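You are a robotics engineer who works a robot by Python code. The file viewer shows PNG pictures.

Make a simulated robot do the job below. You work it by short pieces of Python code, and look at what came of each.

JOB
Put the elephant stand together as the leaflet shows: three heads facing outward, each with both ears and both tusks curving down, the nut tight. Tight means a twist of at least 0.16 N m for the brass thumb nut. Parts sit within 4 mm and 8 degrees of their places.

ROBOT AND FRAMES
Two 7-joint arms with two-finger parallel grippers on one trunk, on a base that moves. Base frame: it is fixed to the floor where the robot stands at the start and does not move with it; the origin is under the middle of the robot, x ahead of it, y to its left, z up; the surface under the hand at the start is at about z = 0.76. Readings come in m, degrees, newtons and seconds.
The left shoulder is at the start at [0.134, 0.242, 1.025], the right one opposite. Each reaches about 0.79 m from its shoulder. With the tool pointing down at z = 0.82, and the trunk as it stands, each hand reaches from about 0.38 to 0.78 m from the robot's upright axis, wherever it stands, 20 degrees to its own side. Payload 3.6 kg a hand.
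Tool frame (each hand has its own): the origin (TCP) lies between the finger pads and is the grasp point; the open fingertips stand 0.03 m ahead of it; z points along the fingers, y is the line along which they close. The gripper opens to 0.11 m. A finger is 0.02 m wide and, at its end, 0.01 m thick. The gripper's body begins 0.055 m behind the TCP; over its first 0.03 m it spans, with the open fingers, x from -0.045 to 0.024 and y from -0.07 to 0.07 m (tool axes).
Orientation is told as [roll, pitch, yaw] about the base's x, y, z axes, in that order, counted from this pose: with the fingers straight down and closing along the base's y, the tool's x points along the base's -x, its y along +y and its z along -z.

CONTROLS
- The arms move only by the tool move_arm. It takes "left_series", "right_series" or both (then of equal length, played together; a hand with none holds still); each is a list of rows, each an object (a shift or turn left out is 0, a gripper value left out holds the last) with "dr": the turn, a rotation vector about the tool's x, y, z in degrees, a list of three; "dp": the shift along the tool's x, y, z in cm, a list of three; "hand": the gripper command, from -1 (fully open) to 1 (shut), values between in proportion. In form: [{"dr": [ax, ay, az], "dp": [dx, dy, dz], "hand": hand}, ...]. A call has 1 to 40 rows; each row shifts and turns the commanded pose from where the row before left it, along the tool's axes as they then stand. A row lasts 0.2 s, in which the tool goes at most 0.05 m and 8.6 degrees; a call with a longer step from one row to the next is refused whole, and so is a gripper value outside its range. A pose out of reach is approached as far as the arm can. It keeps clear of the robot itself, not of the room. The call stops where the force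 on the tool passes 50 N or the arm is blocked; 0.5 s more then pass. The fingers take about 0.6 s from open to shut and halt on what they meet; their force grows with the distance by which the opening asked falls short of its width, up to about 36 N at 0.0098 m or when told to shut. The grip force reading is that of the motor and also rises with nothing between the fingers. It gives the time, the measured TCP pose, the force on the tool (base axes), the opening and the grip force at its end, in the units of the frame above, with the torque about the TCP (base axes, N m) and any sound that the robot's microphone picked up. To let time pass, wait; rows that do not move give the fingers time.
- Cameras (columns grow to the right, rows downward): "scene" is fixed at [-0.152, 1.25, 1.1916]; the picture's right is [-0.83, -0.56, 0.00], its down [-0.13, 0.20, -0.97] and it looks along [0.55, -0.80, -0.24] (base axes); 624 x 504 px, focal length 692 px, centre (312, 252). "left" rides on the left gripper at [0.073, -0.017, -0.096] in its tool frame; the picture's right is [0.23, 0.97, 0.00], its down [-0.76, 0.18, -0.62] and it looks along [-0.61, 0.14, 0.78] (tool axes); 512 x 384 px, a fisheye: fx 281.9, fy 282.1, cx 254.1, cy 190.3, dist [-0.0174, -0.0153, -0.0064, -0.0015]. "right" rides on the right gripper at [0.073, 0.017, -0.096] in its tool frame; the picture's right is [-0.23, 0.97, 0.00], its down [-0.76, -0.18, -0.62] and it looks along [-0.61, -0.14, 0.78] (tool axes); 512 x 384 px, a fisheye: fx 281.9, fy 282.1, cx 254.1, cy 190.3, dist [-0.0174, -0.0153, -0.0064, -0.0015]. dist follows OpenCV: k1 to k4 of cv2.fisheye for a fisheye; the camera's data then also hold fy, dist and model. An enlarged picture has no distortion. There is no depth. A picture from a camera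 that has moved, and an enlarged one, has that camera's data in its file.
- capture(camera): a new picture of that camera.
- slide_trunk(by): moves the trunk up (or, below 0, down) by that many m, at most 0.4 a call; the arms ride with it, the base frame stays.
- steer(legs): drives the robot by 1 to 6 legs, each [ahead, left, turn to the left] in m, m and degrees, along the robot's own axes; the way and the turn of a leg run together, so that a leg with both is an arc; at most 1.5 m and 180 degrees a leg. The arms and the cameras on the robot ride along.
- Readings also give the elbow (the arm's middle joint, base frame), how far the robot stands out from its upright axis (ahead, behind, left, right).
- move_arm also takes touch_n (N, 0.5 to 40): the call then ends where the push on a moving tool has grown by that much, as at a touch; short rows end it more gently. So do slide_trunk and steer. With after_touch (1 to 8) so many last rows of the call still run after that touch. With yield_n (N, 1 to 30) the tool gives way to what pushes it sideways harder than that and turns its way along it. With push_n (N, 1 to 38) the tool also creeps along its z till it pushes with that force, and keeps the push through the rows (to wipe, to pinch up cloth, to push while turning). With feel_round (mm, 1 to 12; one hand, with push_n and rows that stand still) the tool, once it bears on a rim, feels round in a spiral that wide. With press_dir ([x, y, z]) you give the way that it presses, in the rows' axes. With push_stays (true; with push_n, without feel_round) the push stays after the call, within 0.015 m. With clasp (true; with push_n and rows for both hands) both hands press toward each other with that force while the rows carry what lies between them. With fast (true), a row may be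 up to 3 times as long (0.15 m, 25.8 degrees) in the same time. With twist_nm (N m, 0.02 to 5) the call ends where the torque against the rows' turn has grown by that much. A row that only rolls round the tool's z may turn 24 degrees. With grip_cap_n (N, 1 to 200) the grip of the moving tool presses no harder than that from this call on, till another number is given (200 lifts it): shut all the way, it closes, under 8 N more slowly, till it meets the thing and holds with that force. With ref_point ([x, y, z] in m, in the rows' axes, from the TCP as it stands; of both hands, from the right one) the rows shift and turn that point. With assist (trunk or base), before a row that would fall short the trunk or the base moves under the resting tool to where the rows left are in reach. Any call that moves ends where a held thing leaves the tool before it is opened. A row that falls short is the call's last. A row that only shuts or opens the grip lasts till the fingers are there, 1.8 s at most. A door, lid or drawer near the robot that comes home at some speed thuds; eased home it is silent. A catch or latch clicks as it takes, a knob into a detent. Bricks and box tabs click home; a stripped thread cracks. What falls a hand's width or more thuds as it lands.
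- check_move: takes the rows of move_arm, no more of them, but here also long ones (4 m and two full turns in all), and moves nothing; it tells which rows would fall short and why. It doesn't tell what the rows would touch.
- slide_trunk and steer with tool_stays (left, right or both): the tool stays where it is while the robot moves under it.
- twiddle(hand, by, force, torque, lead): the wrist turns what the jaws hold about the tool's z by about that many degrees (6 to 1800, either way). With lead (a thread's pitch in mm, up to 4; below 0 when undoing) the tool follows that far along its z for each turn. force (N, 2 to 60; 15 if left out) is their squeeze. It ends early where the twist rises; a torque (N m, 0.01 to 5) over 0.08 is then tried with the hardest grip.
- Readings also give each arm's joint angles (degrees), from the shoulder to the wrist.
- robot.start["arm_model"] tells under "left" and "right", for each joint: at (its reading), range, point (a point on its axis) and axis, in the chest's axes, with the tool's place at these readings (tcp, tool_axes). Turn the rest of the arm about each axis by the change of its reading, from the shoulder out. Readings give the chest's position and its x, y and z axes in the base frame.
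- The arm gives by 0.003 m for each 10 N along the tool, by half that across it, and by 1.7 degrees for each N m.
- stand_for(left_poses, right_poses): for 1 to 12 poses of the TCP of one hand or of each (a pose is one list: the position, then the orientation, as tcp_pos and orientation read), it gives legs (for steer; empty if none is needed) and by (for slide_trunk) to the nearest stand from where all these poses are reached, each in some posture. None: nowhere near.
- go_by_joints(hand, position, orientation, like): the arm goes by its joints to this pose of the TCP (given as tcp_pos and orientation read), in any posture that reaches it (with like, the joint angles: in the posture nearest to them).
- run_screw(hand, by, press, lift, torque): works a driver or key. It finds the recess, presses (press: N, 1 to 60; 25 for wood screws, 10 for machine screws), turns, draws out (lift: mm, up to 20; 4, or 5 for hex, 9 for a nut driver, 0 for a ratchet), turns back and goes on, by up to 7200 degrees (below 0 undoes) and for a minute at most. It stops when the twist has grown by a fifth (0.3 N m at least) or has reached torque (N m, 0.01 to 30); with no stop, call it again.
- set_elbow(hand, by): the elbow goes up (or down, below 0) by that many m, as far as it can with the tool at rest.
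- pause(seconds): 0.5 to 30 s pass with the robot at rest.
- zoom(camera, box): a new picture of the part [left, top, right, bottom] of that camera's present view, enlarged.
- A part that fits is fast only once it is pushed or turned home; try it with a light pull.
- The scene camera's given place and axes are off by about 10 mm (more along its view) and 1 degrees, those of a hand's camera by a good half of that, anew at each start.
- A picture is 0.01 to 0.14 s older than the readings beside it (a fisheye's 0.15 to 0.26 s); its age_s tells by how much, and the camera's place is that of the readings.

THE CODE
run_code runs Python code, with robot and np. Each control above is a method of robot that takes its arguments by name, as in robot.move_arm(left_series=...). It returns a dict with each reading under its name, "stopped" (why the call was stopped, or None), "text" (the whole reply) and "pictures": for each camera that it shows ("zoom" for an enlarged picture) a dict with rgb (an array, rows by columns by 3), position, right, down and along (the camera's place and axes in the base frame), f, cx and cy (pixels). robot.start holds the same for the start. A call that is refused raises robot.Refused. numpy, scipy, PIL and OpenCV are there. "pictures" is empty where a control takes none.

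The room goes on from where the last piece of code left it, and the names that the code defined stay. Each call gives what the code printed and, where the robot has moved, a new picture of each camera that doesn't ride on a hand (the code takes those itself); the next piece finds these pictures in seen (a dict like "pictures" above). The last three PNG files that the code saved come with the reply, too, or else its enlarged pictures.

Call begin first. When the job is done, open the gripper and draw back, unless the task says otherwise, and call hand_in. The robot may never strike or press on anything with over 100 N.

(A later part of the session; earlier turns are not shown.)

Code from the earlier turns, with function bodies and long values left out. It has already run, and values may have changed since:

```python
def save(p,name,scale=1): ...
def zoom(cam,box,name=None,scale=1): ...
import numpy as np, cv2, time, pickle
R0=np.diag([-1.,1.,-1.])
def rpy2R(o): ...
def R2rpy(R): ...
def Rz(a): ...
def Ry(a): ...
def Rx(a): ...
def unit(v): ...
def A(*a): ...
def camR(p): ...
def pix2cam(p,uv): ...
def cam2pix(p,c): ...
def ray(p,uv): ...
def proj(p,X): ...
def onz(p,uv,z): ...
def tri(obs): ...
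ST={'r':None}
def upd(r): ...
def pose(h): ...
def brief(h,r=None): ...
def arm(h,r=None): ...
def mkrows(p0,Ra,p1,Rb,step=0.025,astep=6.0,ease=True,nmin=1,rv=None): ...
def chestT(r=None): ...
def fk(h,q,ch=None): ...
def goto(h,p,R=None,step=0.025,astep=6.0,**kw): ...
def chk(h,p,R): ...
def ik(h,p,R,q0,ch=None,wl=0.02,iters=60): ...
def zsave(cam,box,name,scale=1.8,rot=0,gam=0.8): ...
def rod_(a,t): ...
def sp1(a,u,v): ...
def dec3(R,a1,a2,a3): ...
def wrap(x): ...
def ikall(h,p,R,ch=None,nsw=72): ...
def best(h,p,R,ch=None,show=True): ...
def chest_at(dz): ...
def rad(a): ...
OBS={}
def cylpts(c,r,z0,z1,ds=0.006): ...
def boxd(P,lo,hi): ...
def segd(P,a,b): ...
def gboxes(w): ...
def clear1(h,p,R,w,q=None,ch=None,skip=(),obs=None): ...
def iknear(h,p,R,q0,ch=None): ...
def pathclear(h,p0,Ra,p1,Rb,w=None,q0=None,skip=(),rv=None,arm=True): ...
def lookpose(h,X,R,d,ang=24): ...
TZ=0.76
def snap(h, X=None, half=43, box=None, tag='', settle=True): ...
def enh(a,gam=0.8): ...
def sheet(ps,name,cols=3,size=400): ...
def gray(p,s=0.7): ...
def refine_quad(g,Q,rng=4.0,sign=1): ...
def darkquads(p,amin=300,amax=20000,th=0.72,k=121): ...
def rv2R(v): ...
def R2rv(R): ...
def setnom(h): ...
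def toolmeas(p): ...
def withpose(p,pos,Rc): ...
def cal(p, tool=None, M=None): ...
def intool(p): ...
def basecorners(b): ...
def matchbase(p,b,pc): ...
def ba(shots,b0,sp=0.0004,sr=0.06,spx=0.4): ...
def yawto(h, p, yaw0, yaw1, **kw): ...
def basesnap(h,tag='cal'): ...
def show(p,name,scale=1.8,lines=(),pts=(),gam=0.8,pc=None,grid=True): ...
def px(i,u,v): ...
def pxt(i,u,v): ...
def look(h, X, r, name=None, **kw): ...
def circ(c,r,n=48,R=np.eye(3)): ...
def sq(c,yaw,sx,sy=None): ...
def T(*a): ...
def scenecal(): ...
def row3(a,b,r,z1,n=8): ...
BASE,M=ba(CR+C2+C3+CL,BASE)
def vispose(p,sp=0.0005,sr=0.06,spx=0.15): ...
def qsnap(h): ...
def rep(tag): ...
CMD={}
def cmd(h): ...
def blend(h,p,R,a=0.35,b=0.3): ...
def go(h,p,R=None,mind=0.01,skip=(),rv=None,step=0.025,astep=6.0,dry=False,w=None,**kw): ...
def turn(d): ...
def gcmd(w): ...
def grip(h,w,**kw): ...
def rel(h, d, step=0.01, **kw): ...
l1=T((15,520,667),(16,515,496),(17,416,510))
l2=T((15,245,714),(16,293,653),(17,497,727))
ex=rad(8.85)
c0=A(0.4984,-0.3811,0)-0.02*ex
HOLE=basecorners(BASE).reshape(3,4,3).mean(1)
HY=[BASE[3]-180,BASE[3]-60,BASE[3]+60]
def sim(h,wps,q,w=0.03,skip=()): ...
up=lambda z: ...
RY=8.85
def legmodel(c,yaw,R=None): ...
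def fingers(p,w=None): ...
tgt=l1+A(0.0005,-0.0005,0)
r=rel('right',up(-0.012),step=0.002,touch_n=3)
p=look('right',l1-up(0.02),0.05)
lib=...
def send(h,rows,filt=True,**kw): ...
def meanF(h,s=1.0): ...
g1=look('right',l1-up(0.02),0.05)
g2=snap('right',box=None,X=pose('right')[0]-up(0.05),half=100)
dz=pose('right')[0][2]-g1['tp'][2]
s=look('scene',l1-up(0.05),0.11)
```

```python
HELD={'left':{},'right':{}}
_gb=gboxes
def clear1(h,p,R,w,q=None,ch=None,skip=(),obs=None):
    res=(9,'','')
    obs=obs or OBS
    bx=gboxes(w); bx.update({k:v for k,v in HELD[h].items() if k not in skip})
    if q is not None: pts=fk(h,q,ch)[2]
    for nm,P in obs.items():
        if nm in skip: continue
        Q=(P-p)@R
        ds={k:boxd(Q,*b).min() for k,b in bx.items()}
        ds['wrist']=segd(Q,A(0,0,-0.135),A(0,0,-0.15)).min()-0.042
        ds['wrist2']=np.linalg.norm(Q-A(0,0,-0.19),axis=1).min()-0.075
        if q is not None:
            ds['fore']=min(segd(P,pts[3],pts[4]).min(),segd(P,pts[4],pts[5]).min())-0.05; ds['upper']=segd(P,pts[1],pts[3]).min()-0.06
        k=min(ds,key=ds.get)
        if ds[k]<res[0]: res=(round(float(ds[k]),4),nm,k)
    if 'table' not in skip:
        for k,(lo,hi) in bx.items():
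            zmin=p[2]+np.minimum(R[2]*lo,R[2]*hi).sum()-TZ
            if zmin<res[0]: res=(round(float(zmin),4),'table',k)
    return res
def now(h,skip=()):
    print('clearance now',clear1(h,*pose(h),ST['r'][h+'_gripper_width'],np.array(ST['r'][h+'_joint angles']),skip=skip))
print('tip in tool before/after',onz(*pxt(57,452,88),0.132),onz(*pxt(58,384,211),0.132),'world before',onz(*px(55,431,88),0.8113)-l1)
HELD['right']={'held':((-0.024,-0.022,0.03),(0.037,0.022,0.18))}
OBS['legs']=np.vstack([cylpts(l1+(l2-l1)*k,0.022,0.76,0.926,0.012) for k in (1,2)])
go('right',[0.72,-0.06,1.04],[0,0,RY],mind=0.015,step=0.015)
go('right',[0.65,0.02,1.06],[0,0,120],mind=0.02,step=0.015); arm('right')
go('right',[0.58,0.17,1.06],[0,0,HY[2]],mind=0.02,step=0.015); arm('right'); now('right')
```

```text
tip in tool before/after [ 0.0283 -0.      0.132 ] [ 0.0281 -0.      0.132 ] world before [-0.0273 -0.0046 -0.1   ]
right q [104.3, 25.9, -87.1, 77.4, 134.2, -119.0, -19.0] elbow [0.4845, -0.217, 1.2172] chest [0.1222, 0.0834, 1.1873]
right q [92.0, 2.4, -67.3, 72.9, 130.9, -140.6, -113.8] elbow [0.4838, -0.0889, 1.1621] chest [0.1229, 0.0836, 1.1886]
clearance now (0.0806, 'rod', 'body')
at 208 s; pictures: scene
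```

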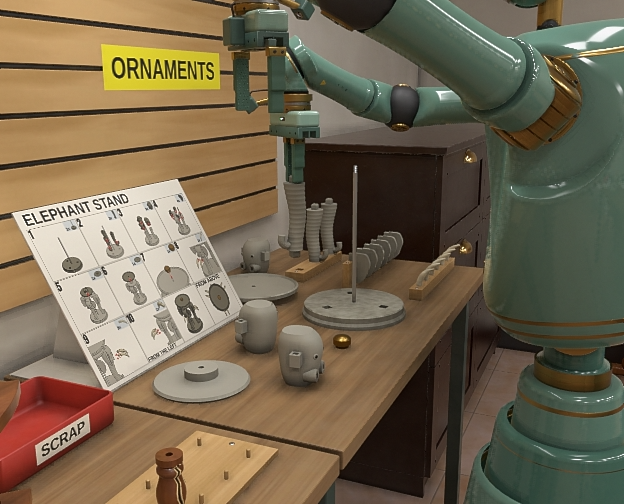

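```python
r=upd(robot.set_elbow(hand='right',by=0.08)); arm('right'); brief('right')
H=HOLE[2]; y=HY[2]
go('right',H+rad(y+180)*0.02+up(0.235),[0,0,y],mind=0.012,step=0.012); arm('right'); now('right')
r=upd(robot.set_elbow(hand='right',by=0.04)); arm('right'); brief('right')
go('right',H+up(0.162+0.015+0.012),[0,0,y],mind=0.005,step=0.01); arm('right'); brief('right'); now('right',skip=('base',))
def holes(): return [(np.vstack([q,q[:1]]),(0,255,255)) for q in basecorners(BASE).reshape(3,4,3)]
def legtool(p):
    tp,tR=p.get('tool') or toolmeas(p); R=tR@R0
    return legmodel(tp+tR@A(0,0,0.032),0,R)+[tp+tR@A(0,0,0.032)+sq((0,0,-0.145),0,0.012)@R.T]
p=basesnap('right'); vispose(p); show(p,'a.png',lines=holes()+legtool(p)); print(p['tool'][0]+p['tool'][1]@A(0,0,0.177)-H,R2rpy(p['tool'][1]))
s=look('scene',H+up(0.015),0.05); show(s,'b.png',lines=holes()+legtool(p))
```

```text
right q [108.5, 5.4, -92.8, 73.0, 136.2, -111.1, -131.4] elbow [0.4836, -0.1044, 1.2408] chest [0.1226, 0.0835, 1.1888]
right pos [0.5788 0.17   1.0589] rpy [0.0, 0.0, -116.0] F [-0.2, -0.2, -1.8] T [0.0, -0.01, -0.01] w 0.0134 g 35.7 stop None
right q [105.4, 8.4, -94.4, 87.8, 130.1, -105.2, -122.9] elbow [0.4886, -0.1196, 1.2203] chest [0.1228, 0.0836, 1.1888]
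clearance now (0.0369, 'rod', 'body')
right q [114.9, 6.7, -106.1, 87.8, 134.6, -92.0, -130.8] elbow [0.4767, -0.1123, 1.2651] chest [0.1221, 0.0836, 1.1871]
right pos [0.5293 0.1662 1.0169] rpy [0.0, 0.0, -116.0] F [-0.2, -0.3, -1.9] T [0.0, -0.03, -0.03] w 0.0134 g 36.4 stop None
right q [110.1, 9.9, -108.1, 93.6, 126.4, -87.5, -129.0] elbow [0.4895, -0.1292, 1.2406] chest [0.1218, 0.0835, 1.1871]
right pos [0.5189 0.1468 0.9707] rpy [0.0, 0.0, -116.0] F [0.0, -0.2, -1.4] T [0.01, -0.03, 0.0] w 0.0134 g 35.6 stop None
clearance now (0.0132, 'rod', 'body')
corners 4 max err px 1.6886711205584106
[-0.0008 -0.      0.0097] [   0.0025   -0.0097 -115.9459]
at 215 s; pictures: scene, a.png, b.png
```

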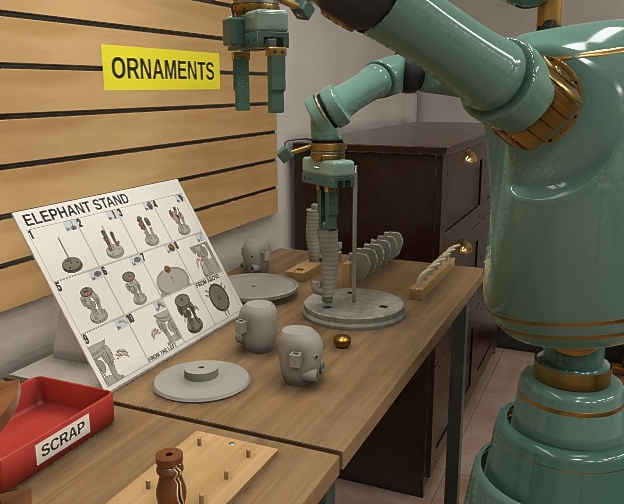

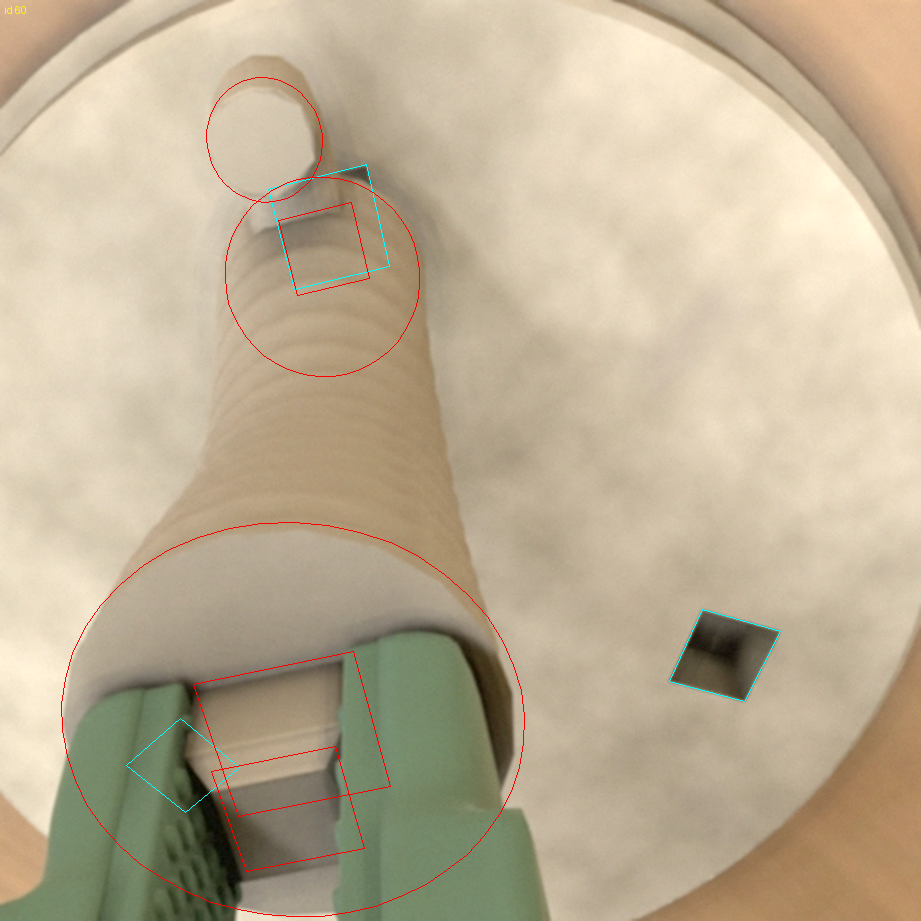

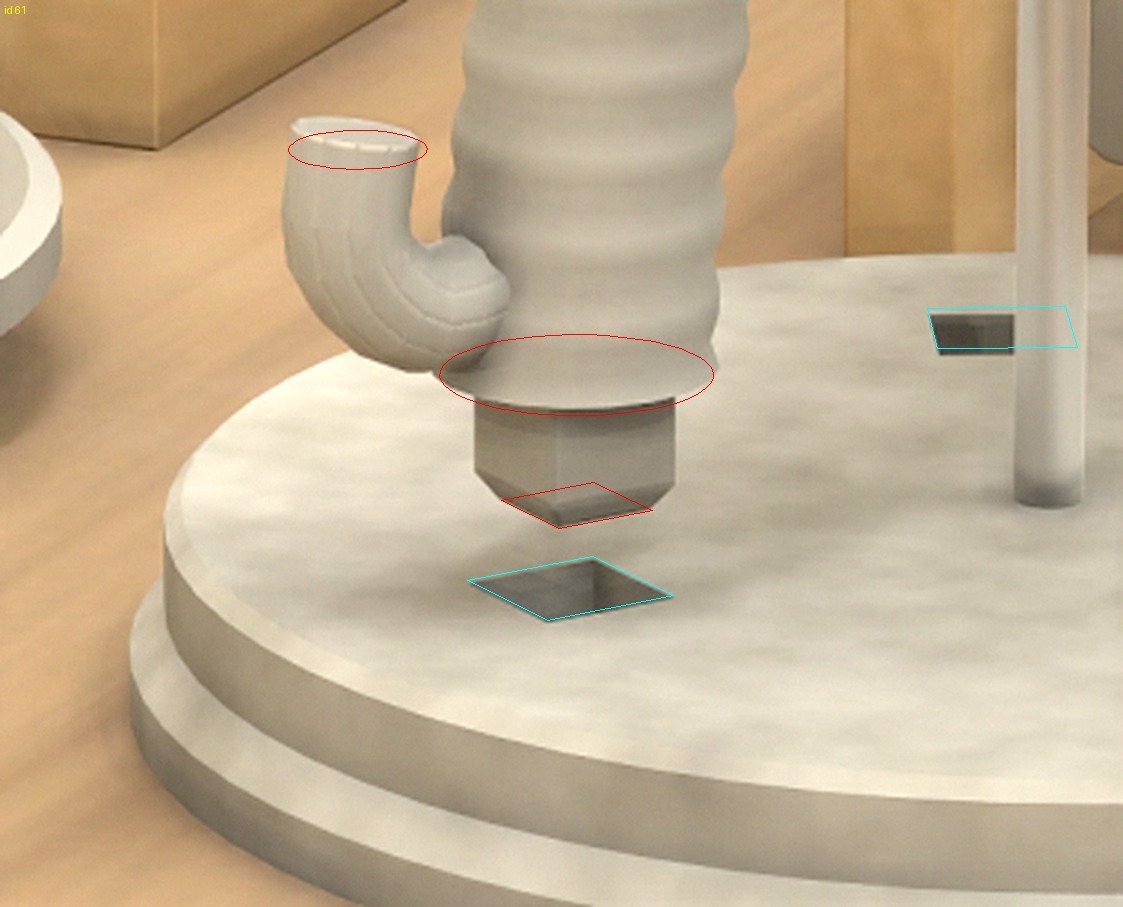

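```python
r=rel('right',A(0.0005,0,-0.008),step=0.004,touch_n=6); brief('right')
r=rel('right',up(-0.022),step=0.002,touch_n=7); brief('right'); print(meanF('right'))
s=look('scene',H+up(0.015),0.05); show(s,'b.png',lines=holes())
```

```text
right pos [0.5191 0.1466 0.9647] rpy [0.0, 0.0, -116.0] F [-0.5, 0.2, -1.7] T [0.02, 0.05, 0.0] w 0.0134 g 36.3 stop None
right pos [0.5207 0.1464 0.9456] rpy [-0.1, -0.1, -116.0] F [-0.5, -1.3, 3.3] T [-0.03, 0.11, 0.02] w 0.0134 g 36.1 stop None
[-0.95 -0.69  3.64]
at 221 s; pictures: scene, b.png
```

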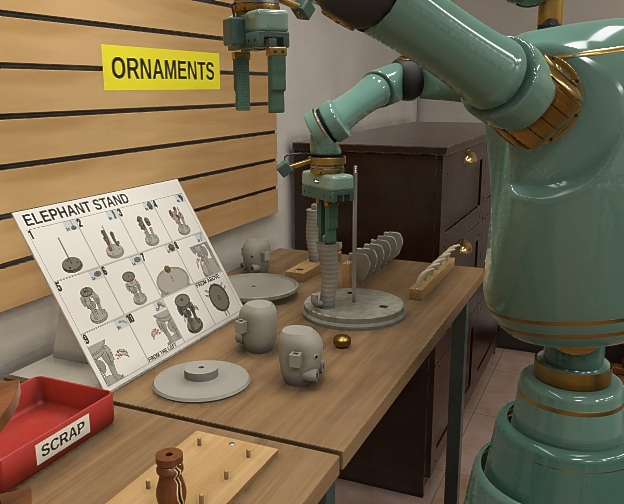

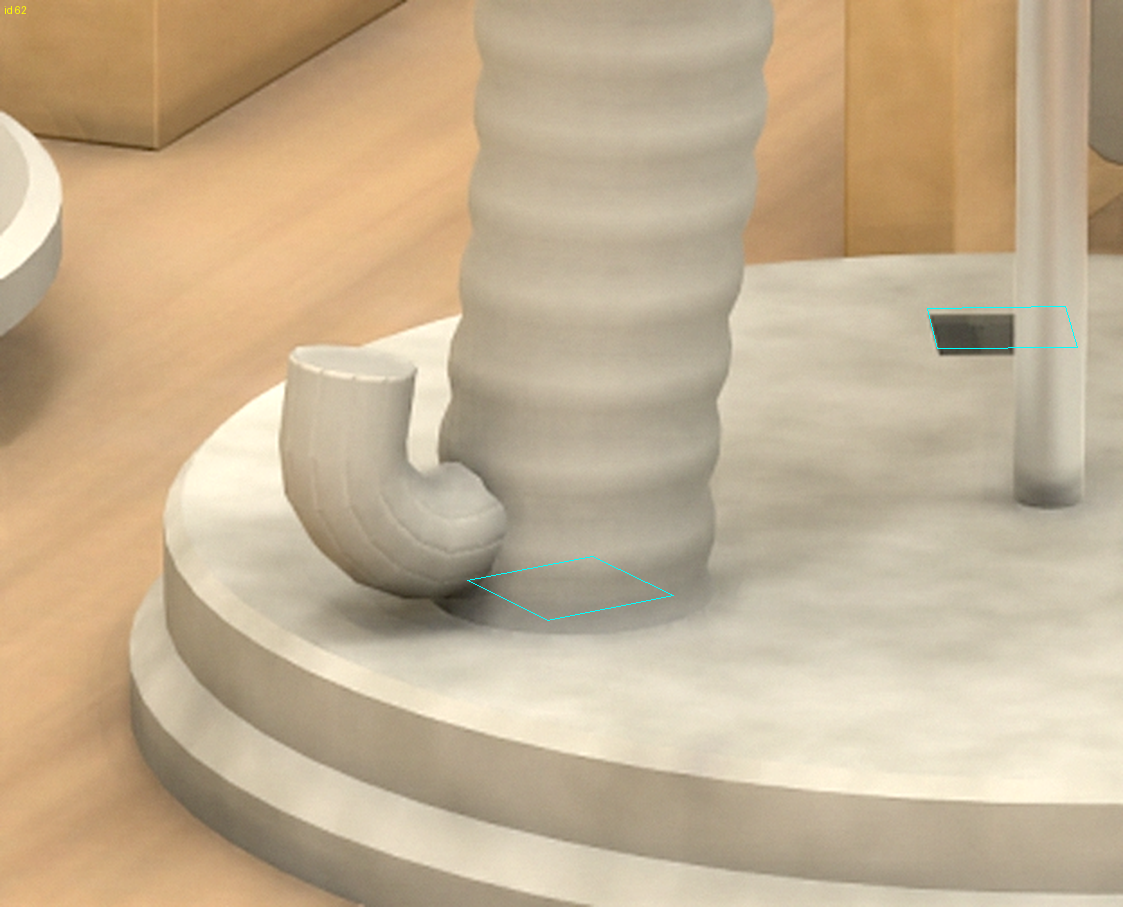

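```python
r=rel('right',up(-0.005),step=0.001,touch_n=15,filt=False); brief('right'); print(meanF('right'),CMD.get('right'))
s=look('scene',H+up(0.015),0.05); show(s,'a.png',lines=holes())
for i in range(5):
    rel('right',up(0.002),step=0.001,filt=False); f=meanF('right',0.5); print(pose('right')[0],f)
    if f[2]<-3.5: break
s=look('scene',H+up(0.015),0.05); show(s,'b.png',lines=holes())
```

```text
right pos [0.5203 0.1463 0.9455] rpy [0.0, 0.1, -116.0] F [0.0, -1.1, 15.0] T [-0.1, 0.12, -0.02] w 0.0134 g 36.1 stop None
[-0.7  -1.67 14.61] (array([0.5201, 0.1468, 0.9386]), array([[ 0.4373,  0.8993, -0.0007],
       [ 0.8993, -0.4373, -0.0002],
       [-0.0005, -0.0005, -1.    ]]))
[0.5203 0.1463 0.9455] [-0.34 -0.74  9.91]
[0.5203 0.1463 0.9455] [ 0.11 -0.27  4.87]
[0.5206 0.1464 0.9456] [-0.62 -0.5   3.22]
[0.5196 0.1479 0.9466] [-0.06 -0.35 -1.67]
[0.5203 0.1464 0.9481] [-0.66  0.31 -1.56]
at 233 s; pictures: scene, a.png, b.png
```

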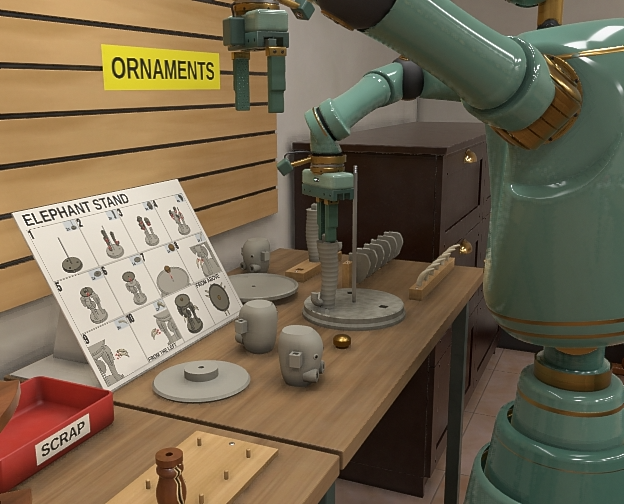

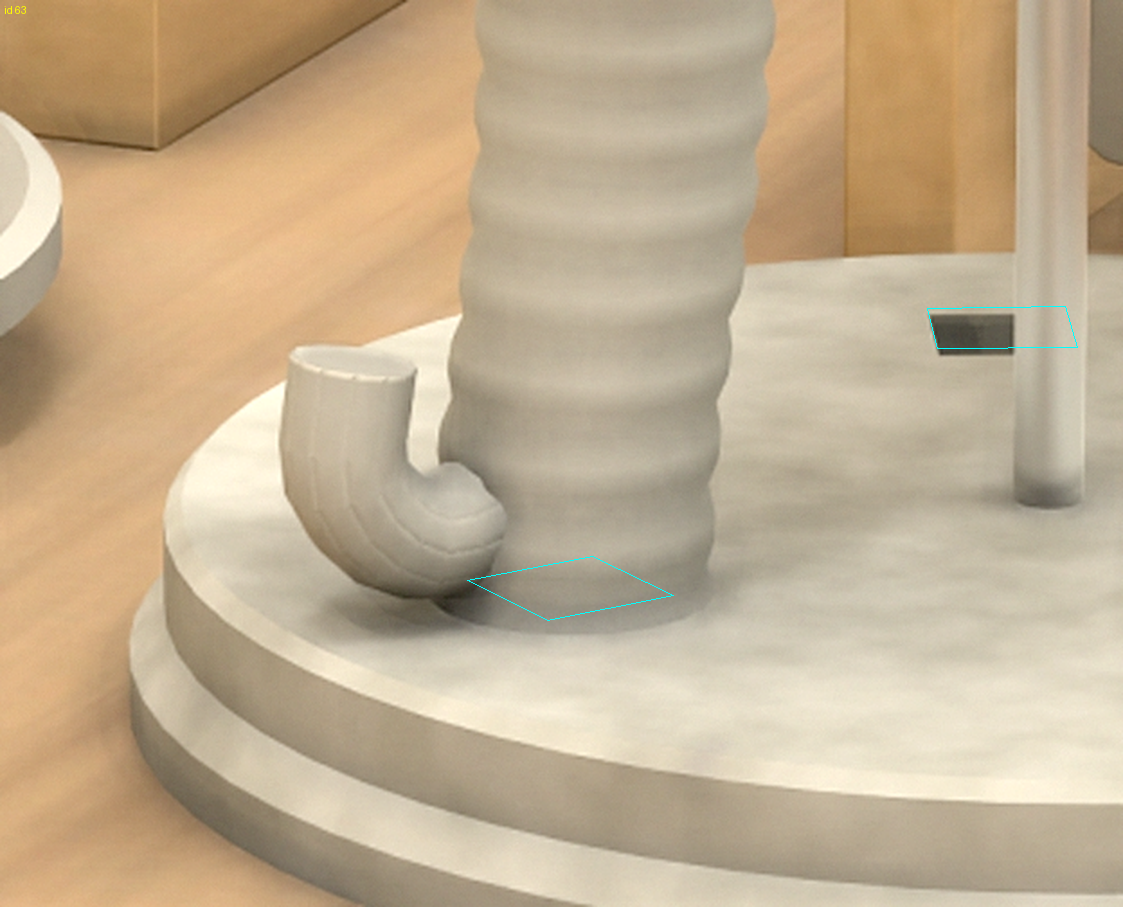

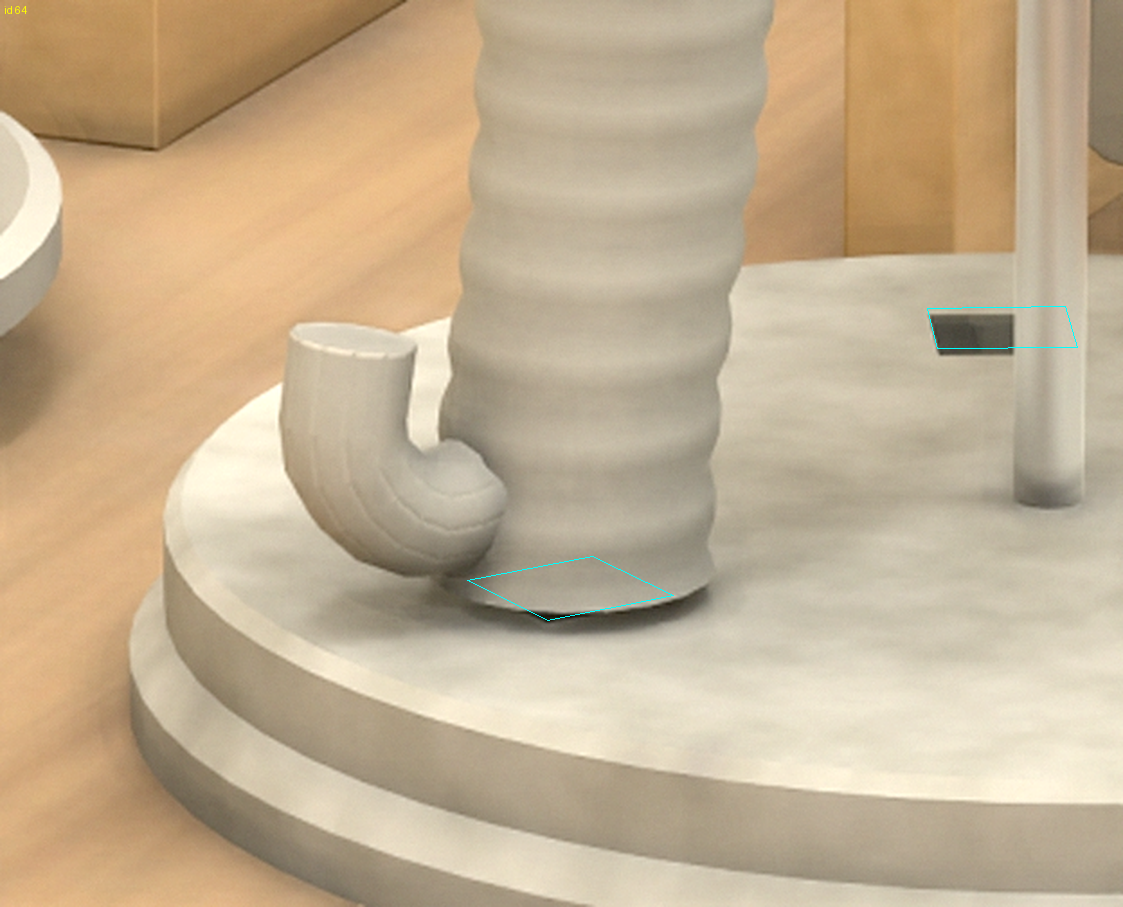

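```python
rel('right',up(-0.0045),step=0.001,filt=False); print(pose('right')[0],meanF('right',0.5))
grip('right',0.026); HELD['right']={}
rel('right',up(0.025),step=0.005); brief('right')
OBS['L2']=cylpts(HOLE[2],0.022,0.784,0.928,0.008)
p=look('right',HOLE[2]+up(0.11),0.05); show(p,'a.png',lines=legmodel(HOLE[2]+up(0.13),HY[2]))
go('right',H+rad(y+180)*0.02+up(0.26),[0,0,y],mind=0.008,step=0.015)
go('right',[0.60,0.15,1.06],[0,0,200],mind=0.015)
go('right',[0.67,-0.03,1.06],[0,0,100],mind=0.02)
go('right',l2+up(0.10),[0,0,RY],mind=0.02); arm('right')
go('right',l2+up(0.055),[0,0,RY],mind=0.005); brief('right')
p=look('right',l2-up(0.02),0.055); show(p,'b.png',lines=legmodel(l2,RY)+fingers(p))
```

```text
[0.5197 0.147  0.9455] [-0.6   0.19  0.81]
right pos [0.5206 0.1467 0.9688] rpy [-0.1, 0.0, -116.0] F [0.2, -0.2, 0.0] T [-0.01, 0.0, -0.04] w 0.0265 g 0.0 stop None
right q [112.3, 31.9, -119.1, 51.6, 142.5, -97.1, 44.4] elbow [0.4738, -0.2503, 1.2367] chest [0.1224, 0.0822, 1.1845]
right pos [ 0.7433 -0.1615  0.9665] rpy [0.0, 0.1, 9.0] F [1.2, -0.2, -0.7] T [0.01, 0.03, 0.02] w 0.0265 g 0.2 stop None
at 253 s; pictures: scene, a.png, b.png
```

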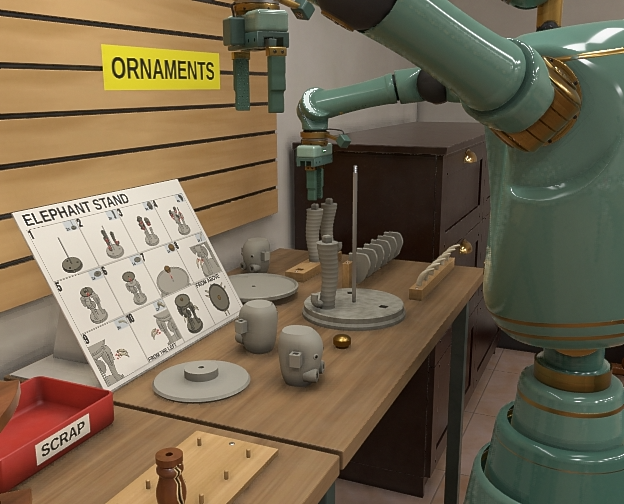

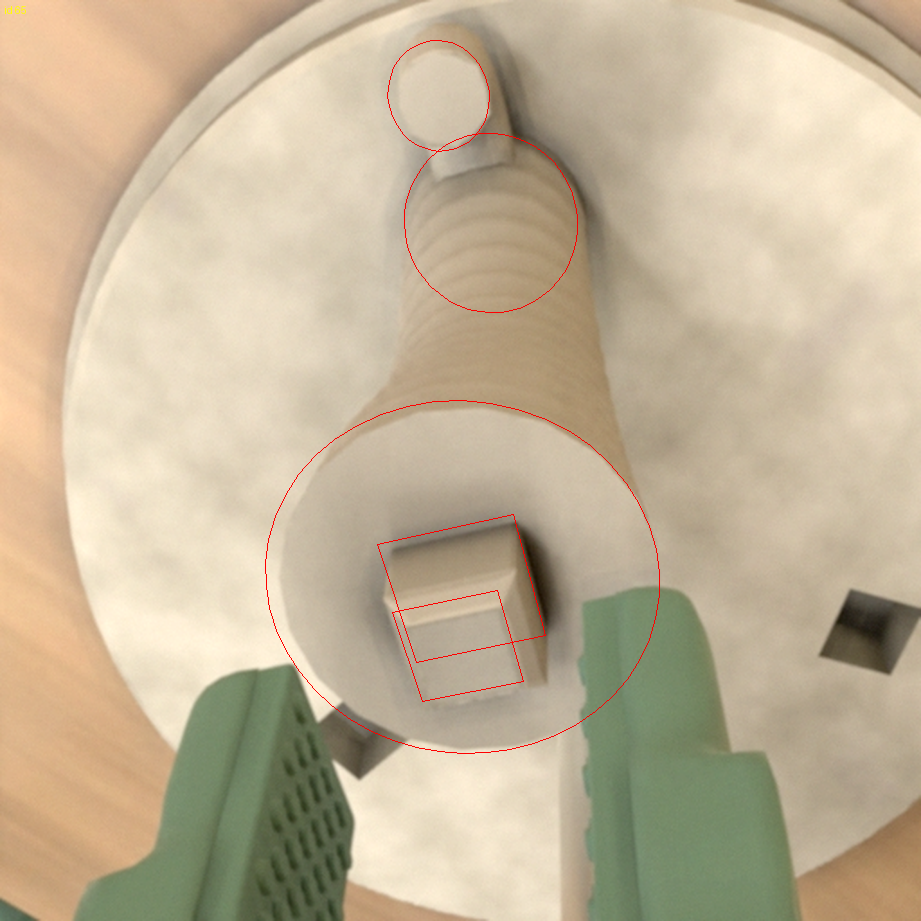

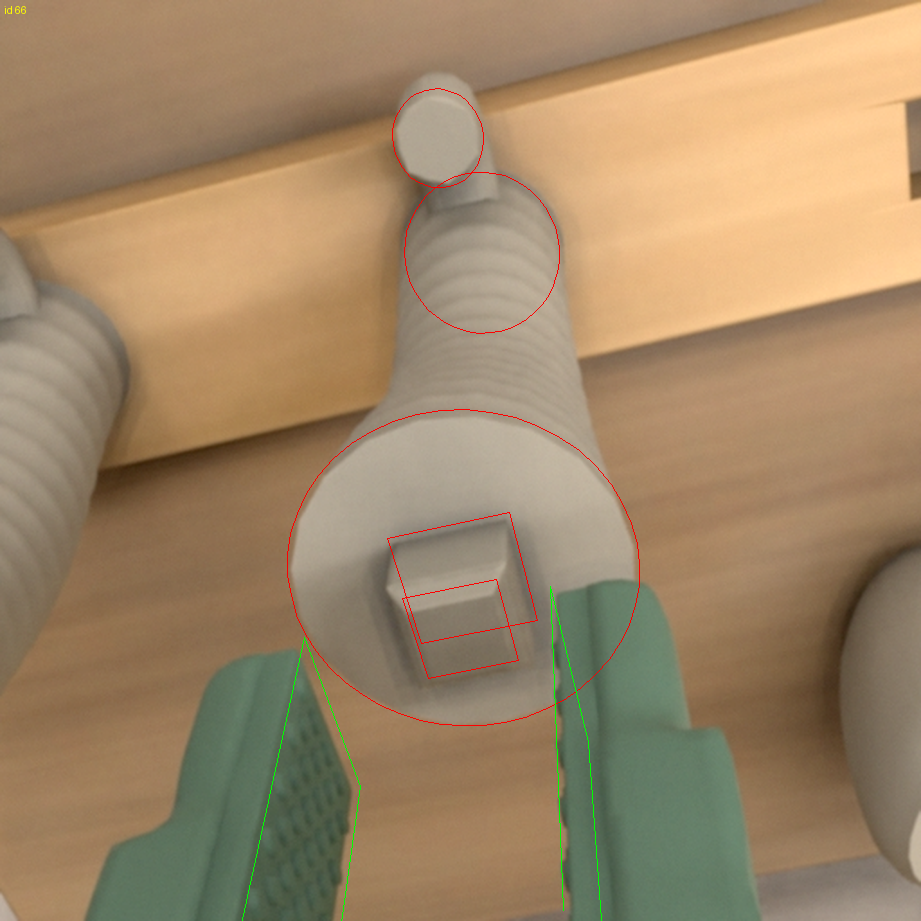

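```python
def pickleg(c):
    go('right',c+A(0.0003,0,0.038),[0,0,RY],skip=('legs',),step=0.008)
    r=rel('right',up(-0.012),step=0.002,touch_n=3); brief('right')
    z=pose('right')[0][2]
    assert abs(z-0.9422)<0.003,z
    rel('right',up(0.001),filt=False); grip('right',0.0); brief('right')
    assert 0.012<ST['r']['right_gripper_width']<0.015
    rel('right',up(0.008),step=0.002,touch_n=10); rel('right',up(0.027),step=0.004,touch_n=10); print(meanF('right'))
    HELD['right']={'held':((-0.024,-0.022,0.03),(0.037,0.022,0.18))}
pickleg(l2)
OBS['legs']=cylpts(l1+(l2-l1)*2,0.022,0.76,0.926,0.012)
go('right',[0.73,-0.14,1.06],[0,0,RY],mind=0.015,step=0.015)
H=HOLE[1]; y=HY[1]
go('right',H+rad(y+180)*0.05+up(0.275),[0,0,y],mind=0.015,step=0.015); arm('right')
go('right',H+rad(y+180)*0.01+up(0.22),[0,0,y],mind=0.01,step=0.012); arm('right'); now('right')
go('right',H+up(0.162+0.015+0.010),[0,0,y],mind=0.005,step=0.01); arm('right'); brief('right'); now('right',skip=('base',))
p=basesnap('right'); vispose(p); show(p,'a.png',lines=holes()+legtool(p)); print(p['tool'][0]+p['tool'][1]@A(0,0,0.177)-H,R2rpy(p['tool'][1]))
s=look('scene',H+up(0.015),0.05); show(s,'b.png',lines=holes()+legtool(p))
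```

```text
touch: stopped in row 8 (right hand
right pos [ 0.7458 -0.1591  0.9421] rpy [0.0, 0.1, 9.0] F [0.0, -1.0, 1.9] T [-0.04, 0.01, 0.01] w 0.0265 g 0.2 stop stopped in row 8 (right hand): the force on the tool changed by as much as was asked; the commanded pose now lies on the row's line, as far along as the tool got
right pos [ 0.7458 -0.1602  0.9428] rpy [0.2, -0.3, 9.1] F [0.2, 0.5, -0.5] T [-0.03, -0.03, 0.0] w 0.0134 g 36.1 stop None
[ 0.04  0.08 -1.71]
right q [111.1, 37.7, -94.7, 105.8, 135.6, -109.6, -12.0] elbow [0.4618, -0.276, 1.2376] chest [0.1213, 0.083, 1.1886]
Traceback (most recent call last):
  File "code45", line 16, in <module>
    go('right',H+rad(y+180)*0.01+up(0.22),[0,0,y],mind=0.01,step=0.012); arm('right'); now('right')
    ~~^^^^^^^^^^^^^^^^^^^^^^^^^^^^^^^^^^^^^^^^^^^^^^^^^^^^^^^^^^^^^^^^^
RuntimeError: clearance (0.0077, 'ears', 'held', np.float64(0.4))
at 270 s; pictures: scene
```

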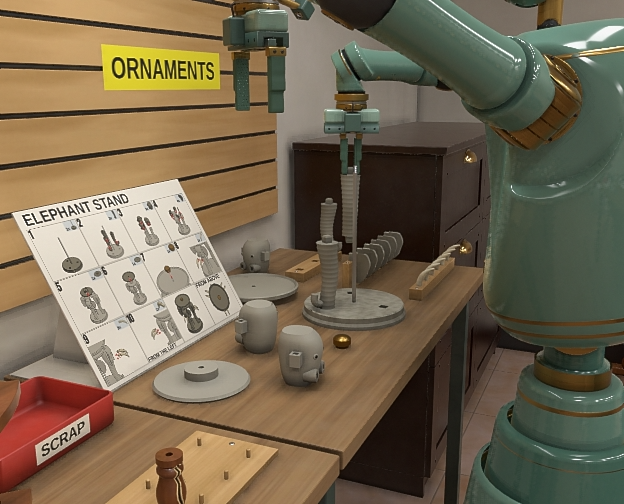

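```python
go('right',H+rad(y+180)*0.004+up(0.27),[0,0,y],mind=0.01,step=0.012); arm('right'); now('right')
go('right',H+up(0.162+0.015+0.010),[0,0,y],mind=0.004,step=0.01); arm('right'); brief('right'); now('right',skip=('base',))
p=basesnap('right'); vispose(p); show(p,'a.png',lines=holes()+legtool(p)); print(p['tool'][0]+p['tool'][1]@A(0,0,0.177)-H,R2rpy(p['tool'][1]))
s=look('scene',H+up(0.015),0.05); show(s,'b.png',lines=holes()+legtool(p))
```

```text
right q [111.5, 32.1, -95.3, 107.7, 134.9, -107.0, -6.0] elbow [0.4688, -0.2462, 1.2472] chest [0.1212, 0.0831, 1.1886]
clearance now (0.0373, 'rod', 'held')
right q [100.6, 31.9, -97.3, 108.7, 120.6, -100.5, -7.2] elbow [0.4773, -0.2468, 1.1922] chest [0.1211, 0.0831, 1.1886]
right pos [0.5288 0.0354 0.9707] rpy [-0.2, 0.1, 124.0] F [0.5, 0.2, -1.3] T [-0.01, 0.01, -0.03] w 0.0134 g 35.6 stop None
clearance now (0.0161, 'rod', 'body')
corners 4 max err px 1.2880072858664562
[ 0.0017 -0.0009  0.0091] [ -0.2191   0.0621 123.9615]
at 275 s; pictures: scene, a.png, b.png
```

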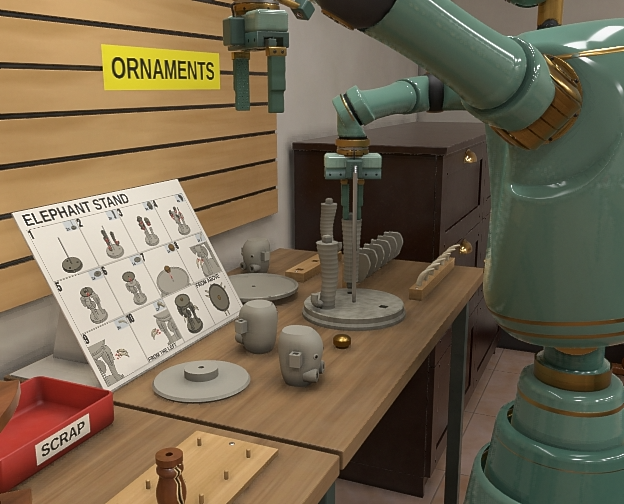

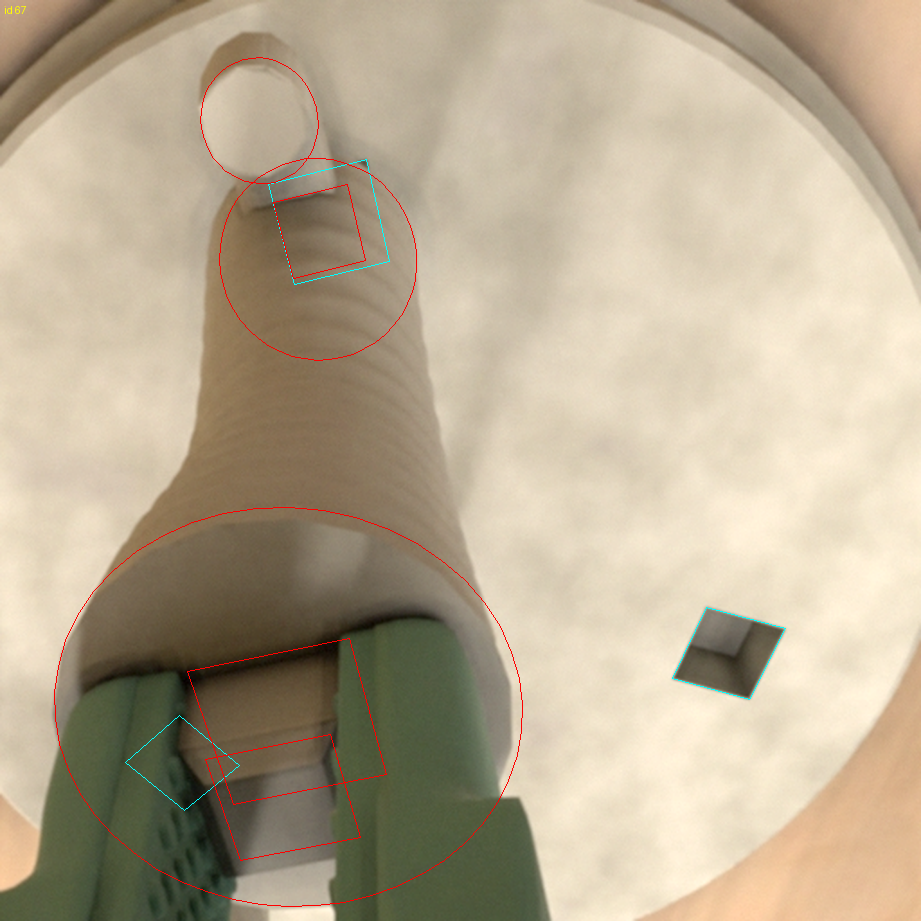

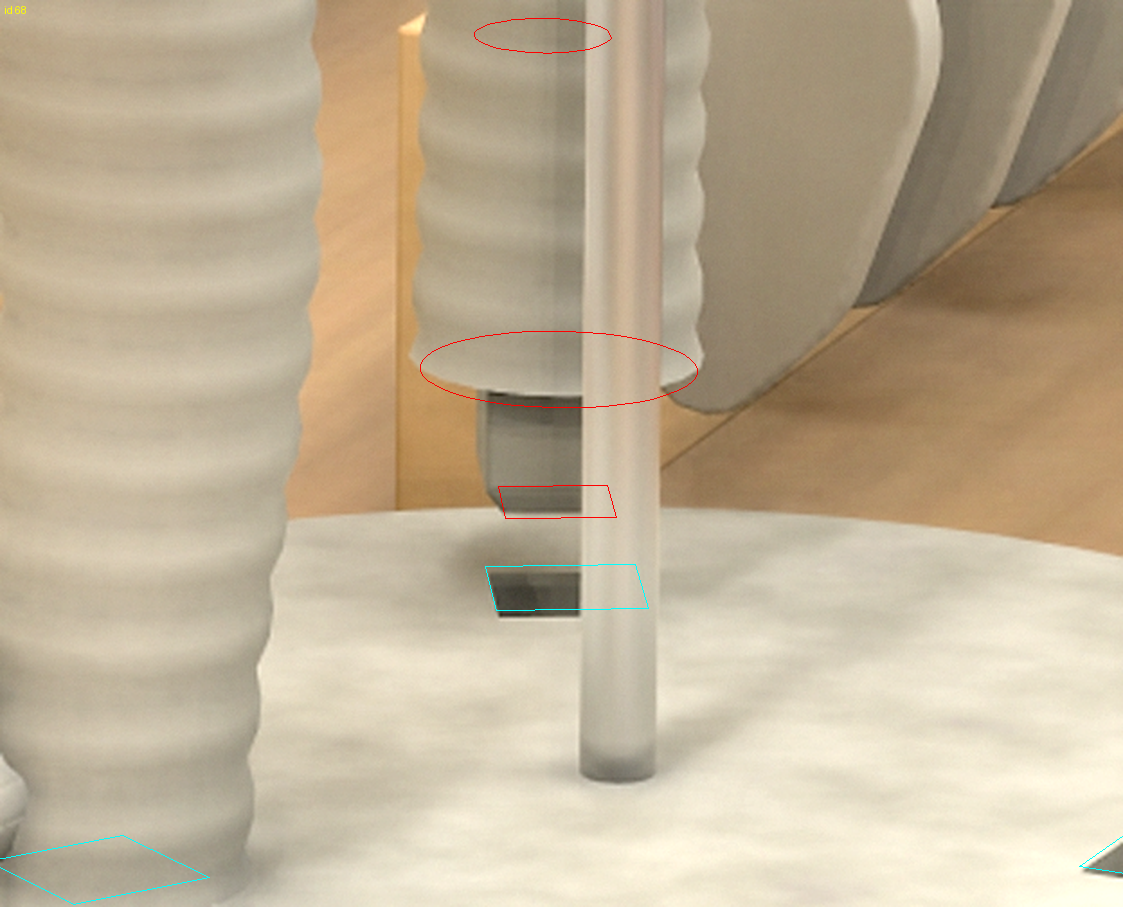

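```python
r=rel('right',A(-0.0018,0.001,-0.006),step=0.003,touch_n=6); brief('right')
r=rel('right',up(-0.022),step=0.002,touch_n=7); brief('right'); print(meanF('right'))
s=look('scene',H+up(0.015),0.05); show(s,'b.png',lines=holes())
```

```text
right pos [0.5288 0.0378 0.9652] rpy [-0.2, 0.1, 124.0] F [0.6, 0.2, -1.0] T [0.02, 0.02, 0.0] w 0.0134 g 35.1 stop None
right pos [0.5279 0.0376 0.944 ] rpy [-0.1, 0.0, 124.0] F [0.8, 0.2, 0.1] T [0.1, -0.11, -0.01] w 0.0134 g 35.7 stop None
[0.85 0.68 0.46]
at 281 s; pictures: scene, b.png
```

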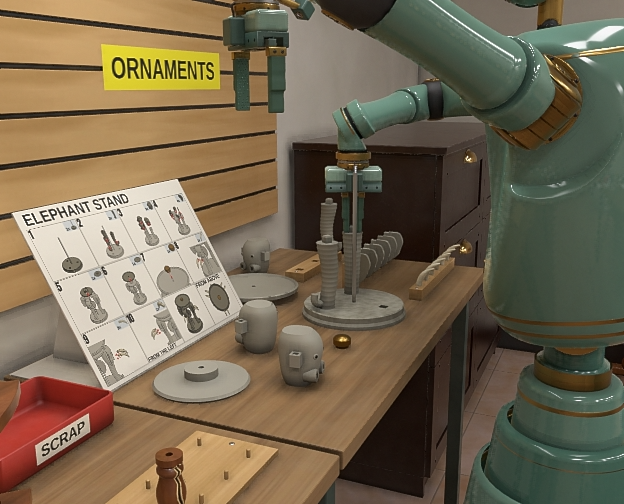

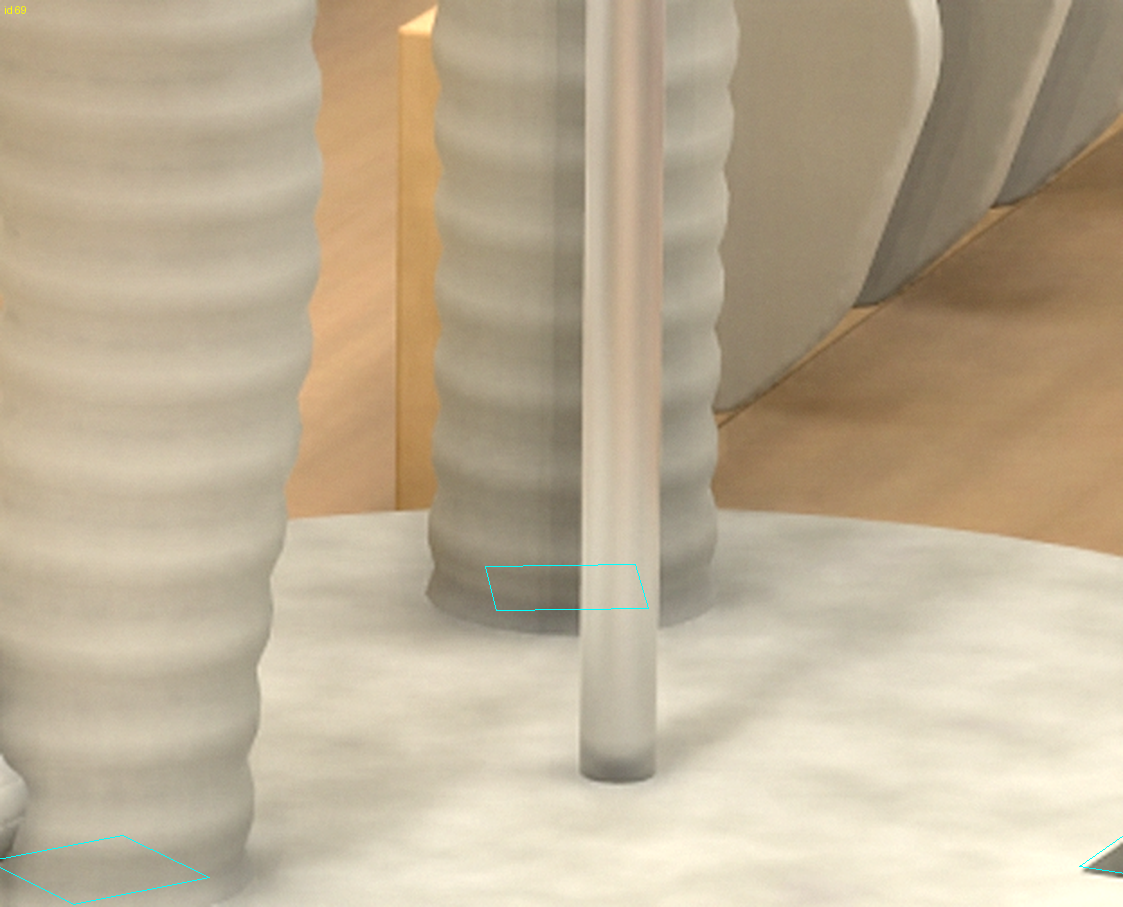

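```python
def seat(h,d=0.003):
    rel(h,up(-d),step=0.001,filt=False); print('pressed',pose(h)[0],meanF(h,0.5)); rel(h,up(d),step=0.001,filt=False)
seat('right'); grip('right',0.026); HELD['right']={}
rel('right',up(0.03),step=0.005)
OBS['L1']=cylpts(HOLE[1],0.022,0.784,0.928,0.008)
go('right',H+rad(y+180)*0.03+up(0.27),[0,0,y],mind=0.008,step=0.015)
l3=l1+2*(l2-l1)
go('right',l3+A(-0.02,0.03,0.16),[0,0,RY],mind=0.02); arm('right')
go('right',l3+up(0.11),[0,0,RY],mind=0.012); arm('right'); now('right')
f=snap('right',box=[0,0,300,300]); show(f,'a.png',lines=[np.array([c0+ex*s+up(1.045) for s in np.linspace(0,0.45,30)]),(np.array([c0+ex*s+up(0.76) for s in np.linspace(0,0.45,30)]),(0,255,0))])
s=look('scene',l3+up(0.1),0.15); show(s,'b.png',lines=[np.array([c0+ex*s+up(1.045) for s in np.linspace(0,0.45,30)]),(np.array([c0+ex*s+up(0.76) for s in np.linspace(0,0.45,30)]),(0,255,0))])
```

```text
pressed [0.5279 0.0379 0.944 ] [0.83 0.13 8.78]
right q [115.6, 38.5, -112.0, 50.4, 142.8, -109.6, 44.6] elbow [0.4557, -0.2844, 1.2501] chest [0.1209, 0.0821, 1.1893]
right q [107.0, 34.7, -109.4, 35.8, 139.1, -105.7, 32.9] elbow [0.471, -0.2625, 1.2145] chest [0.1209, 0.0823, 1.1893]
clearance now (0.0295, 'cabinet', 'body')
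at 296 s; pictures: scene, a.png, b.png
```

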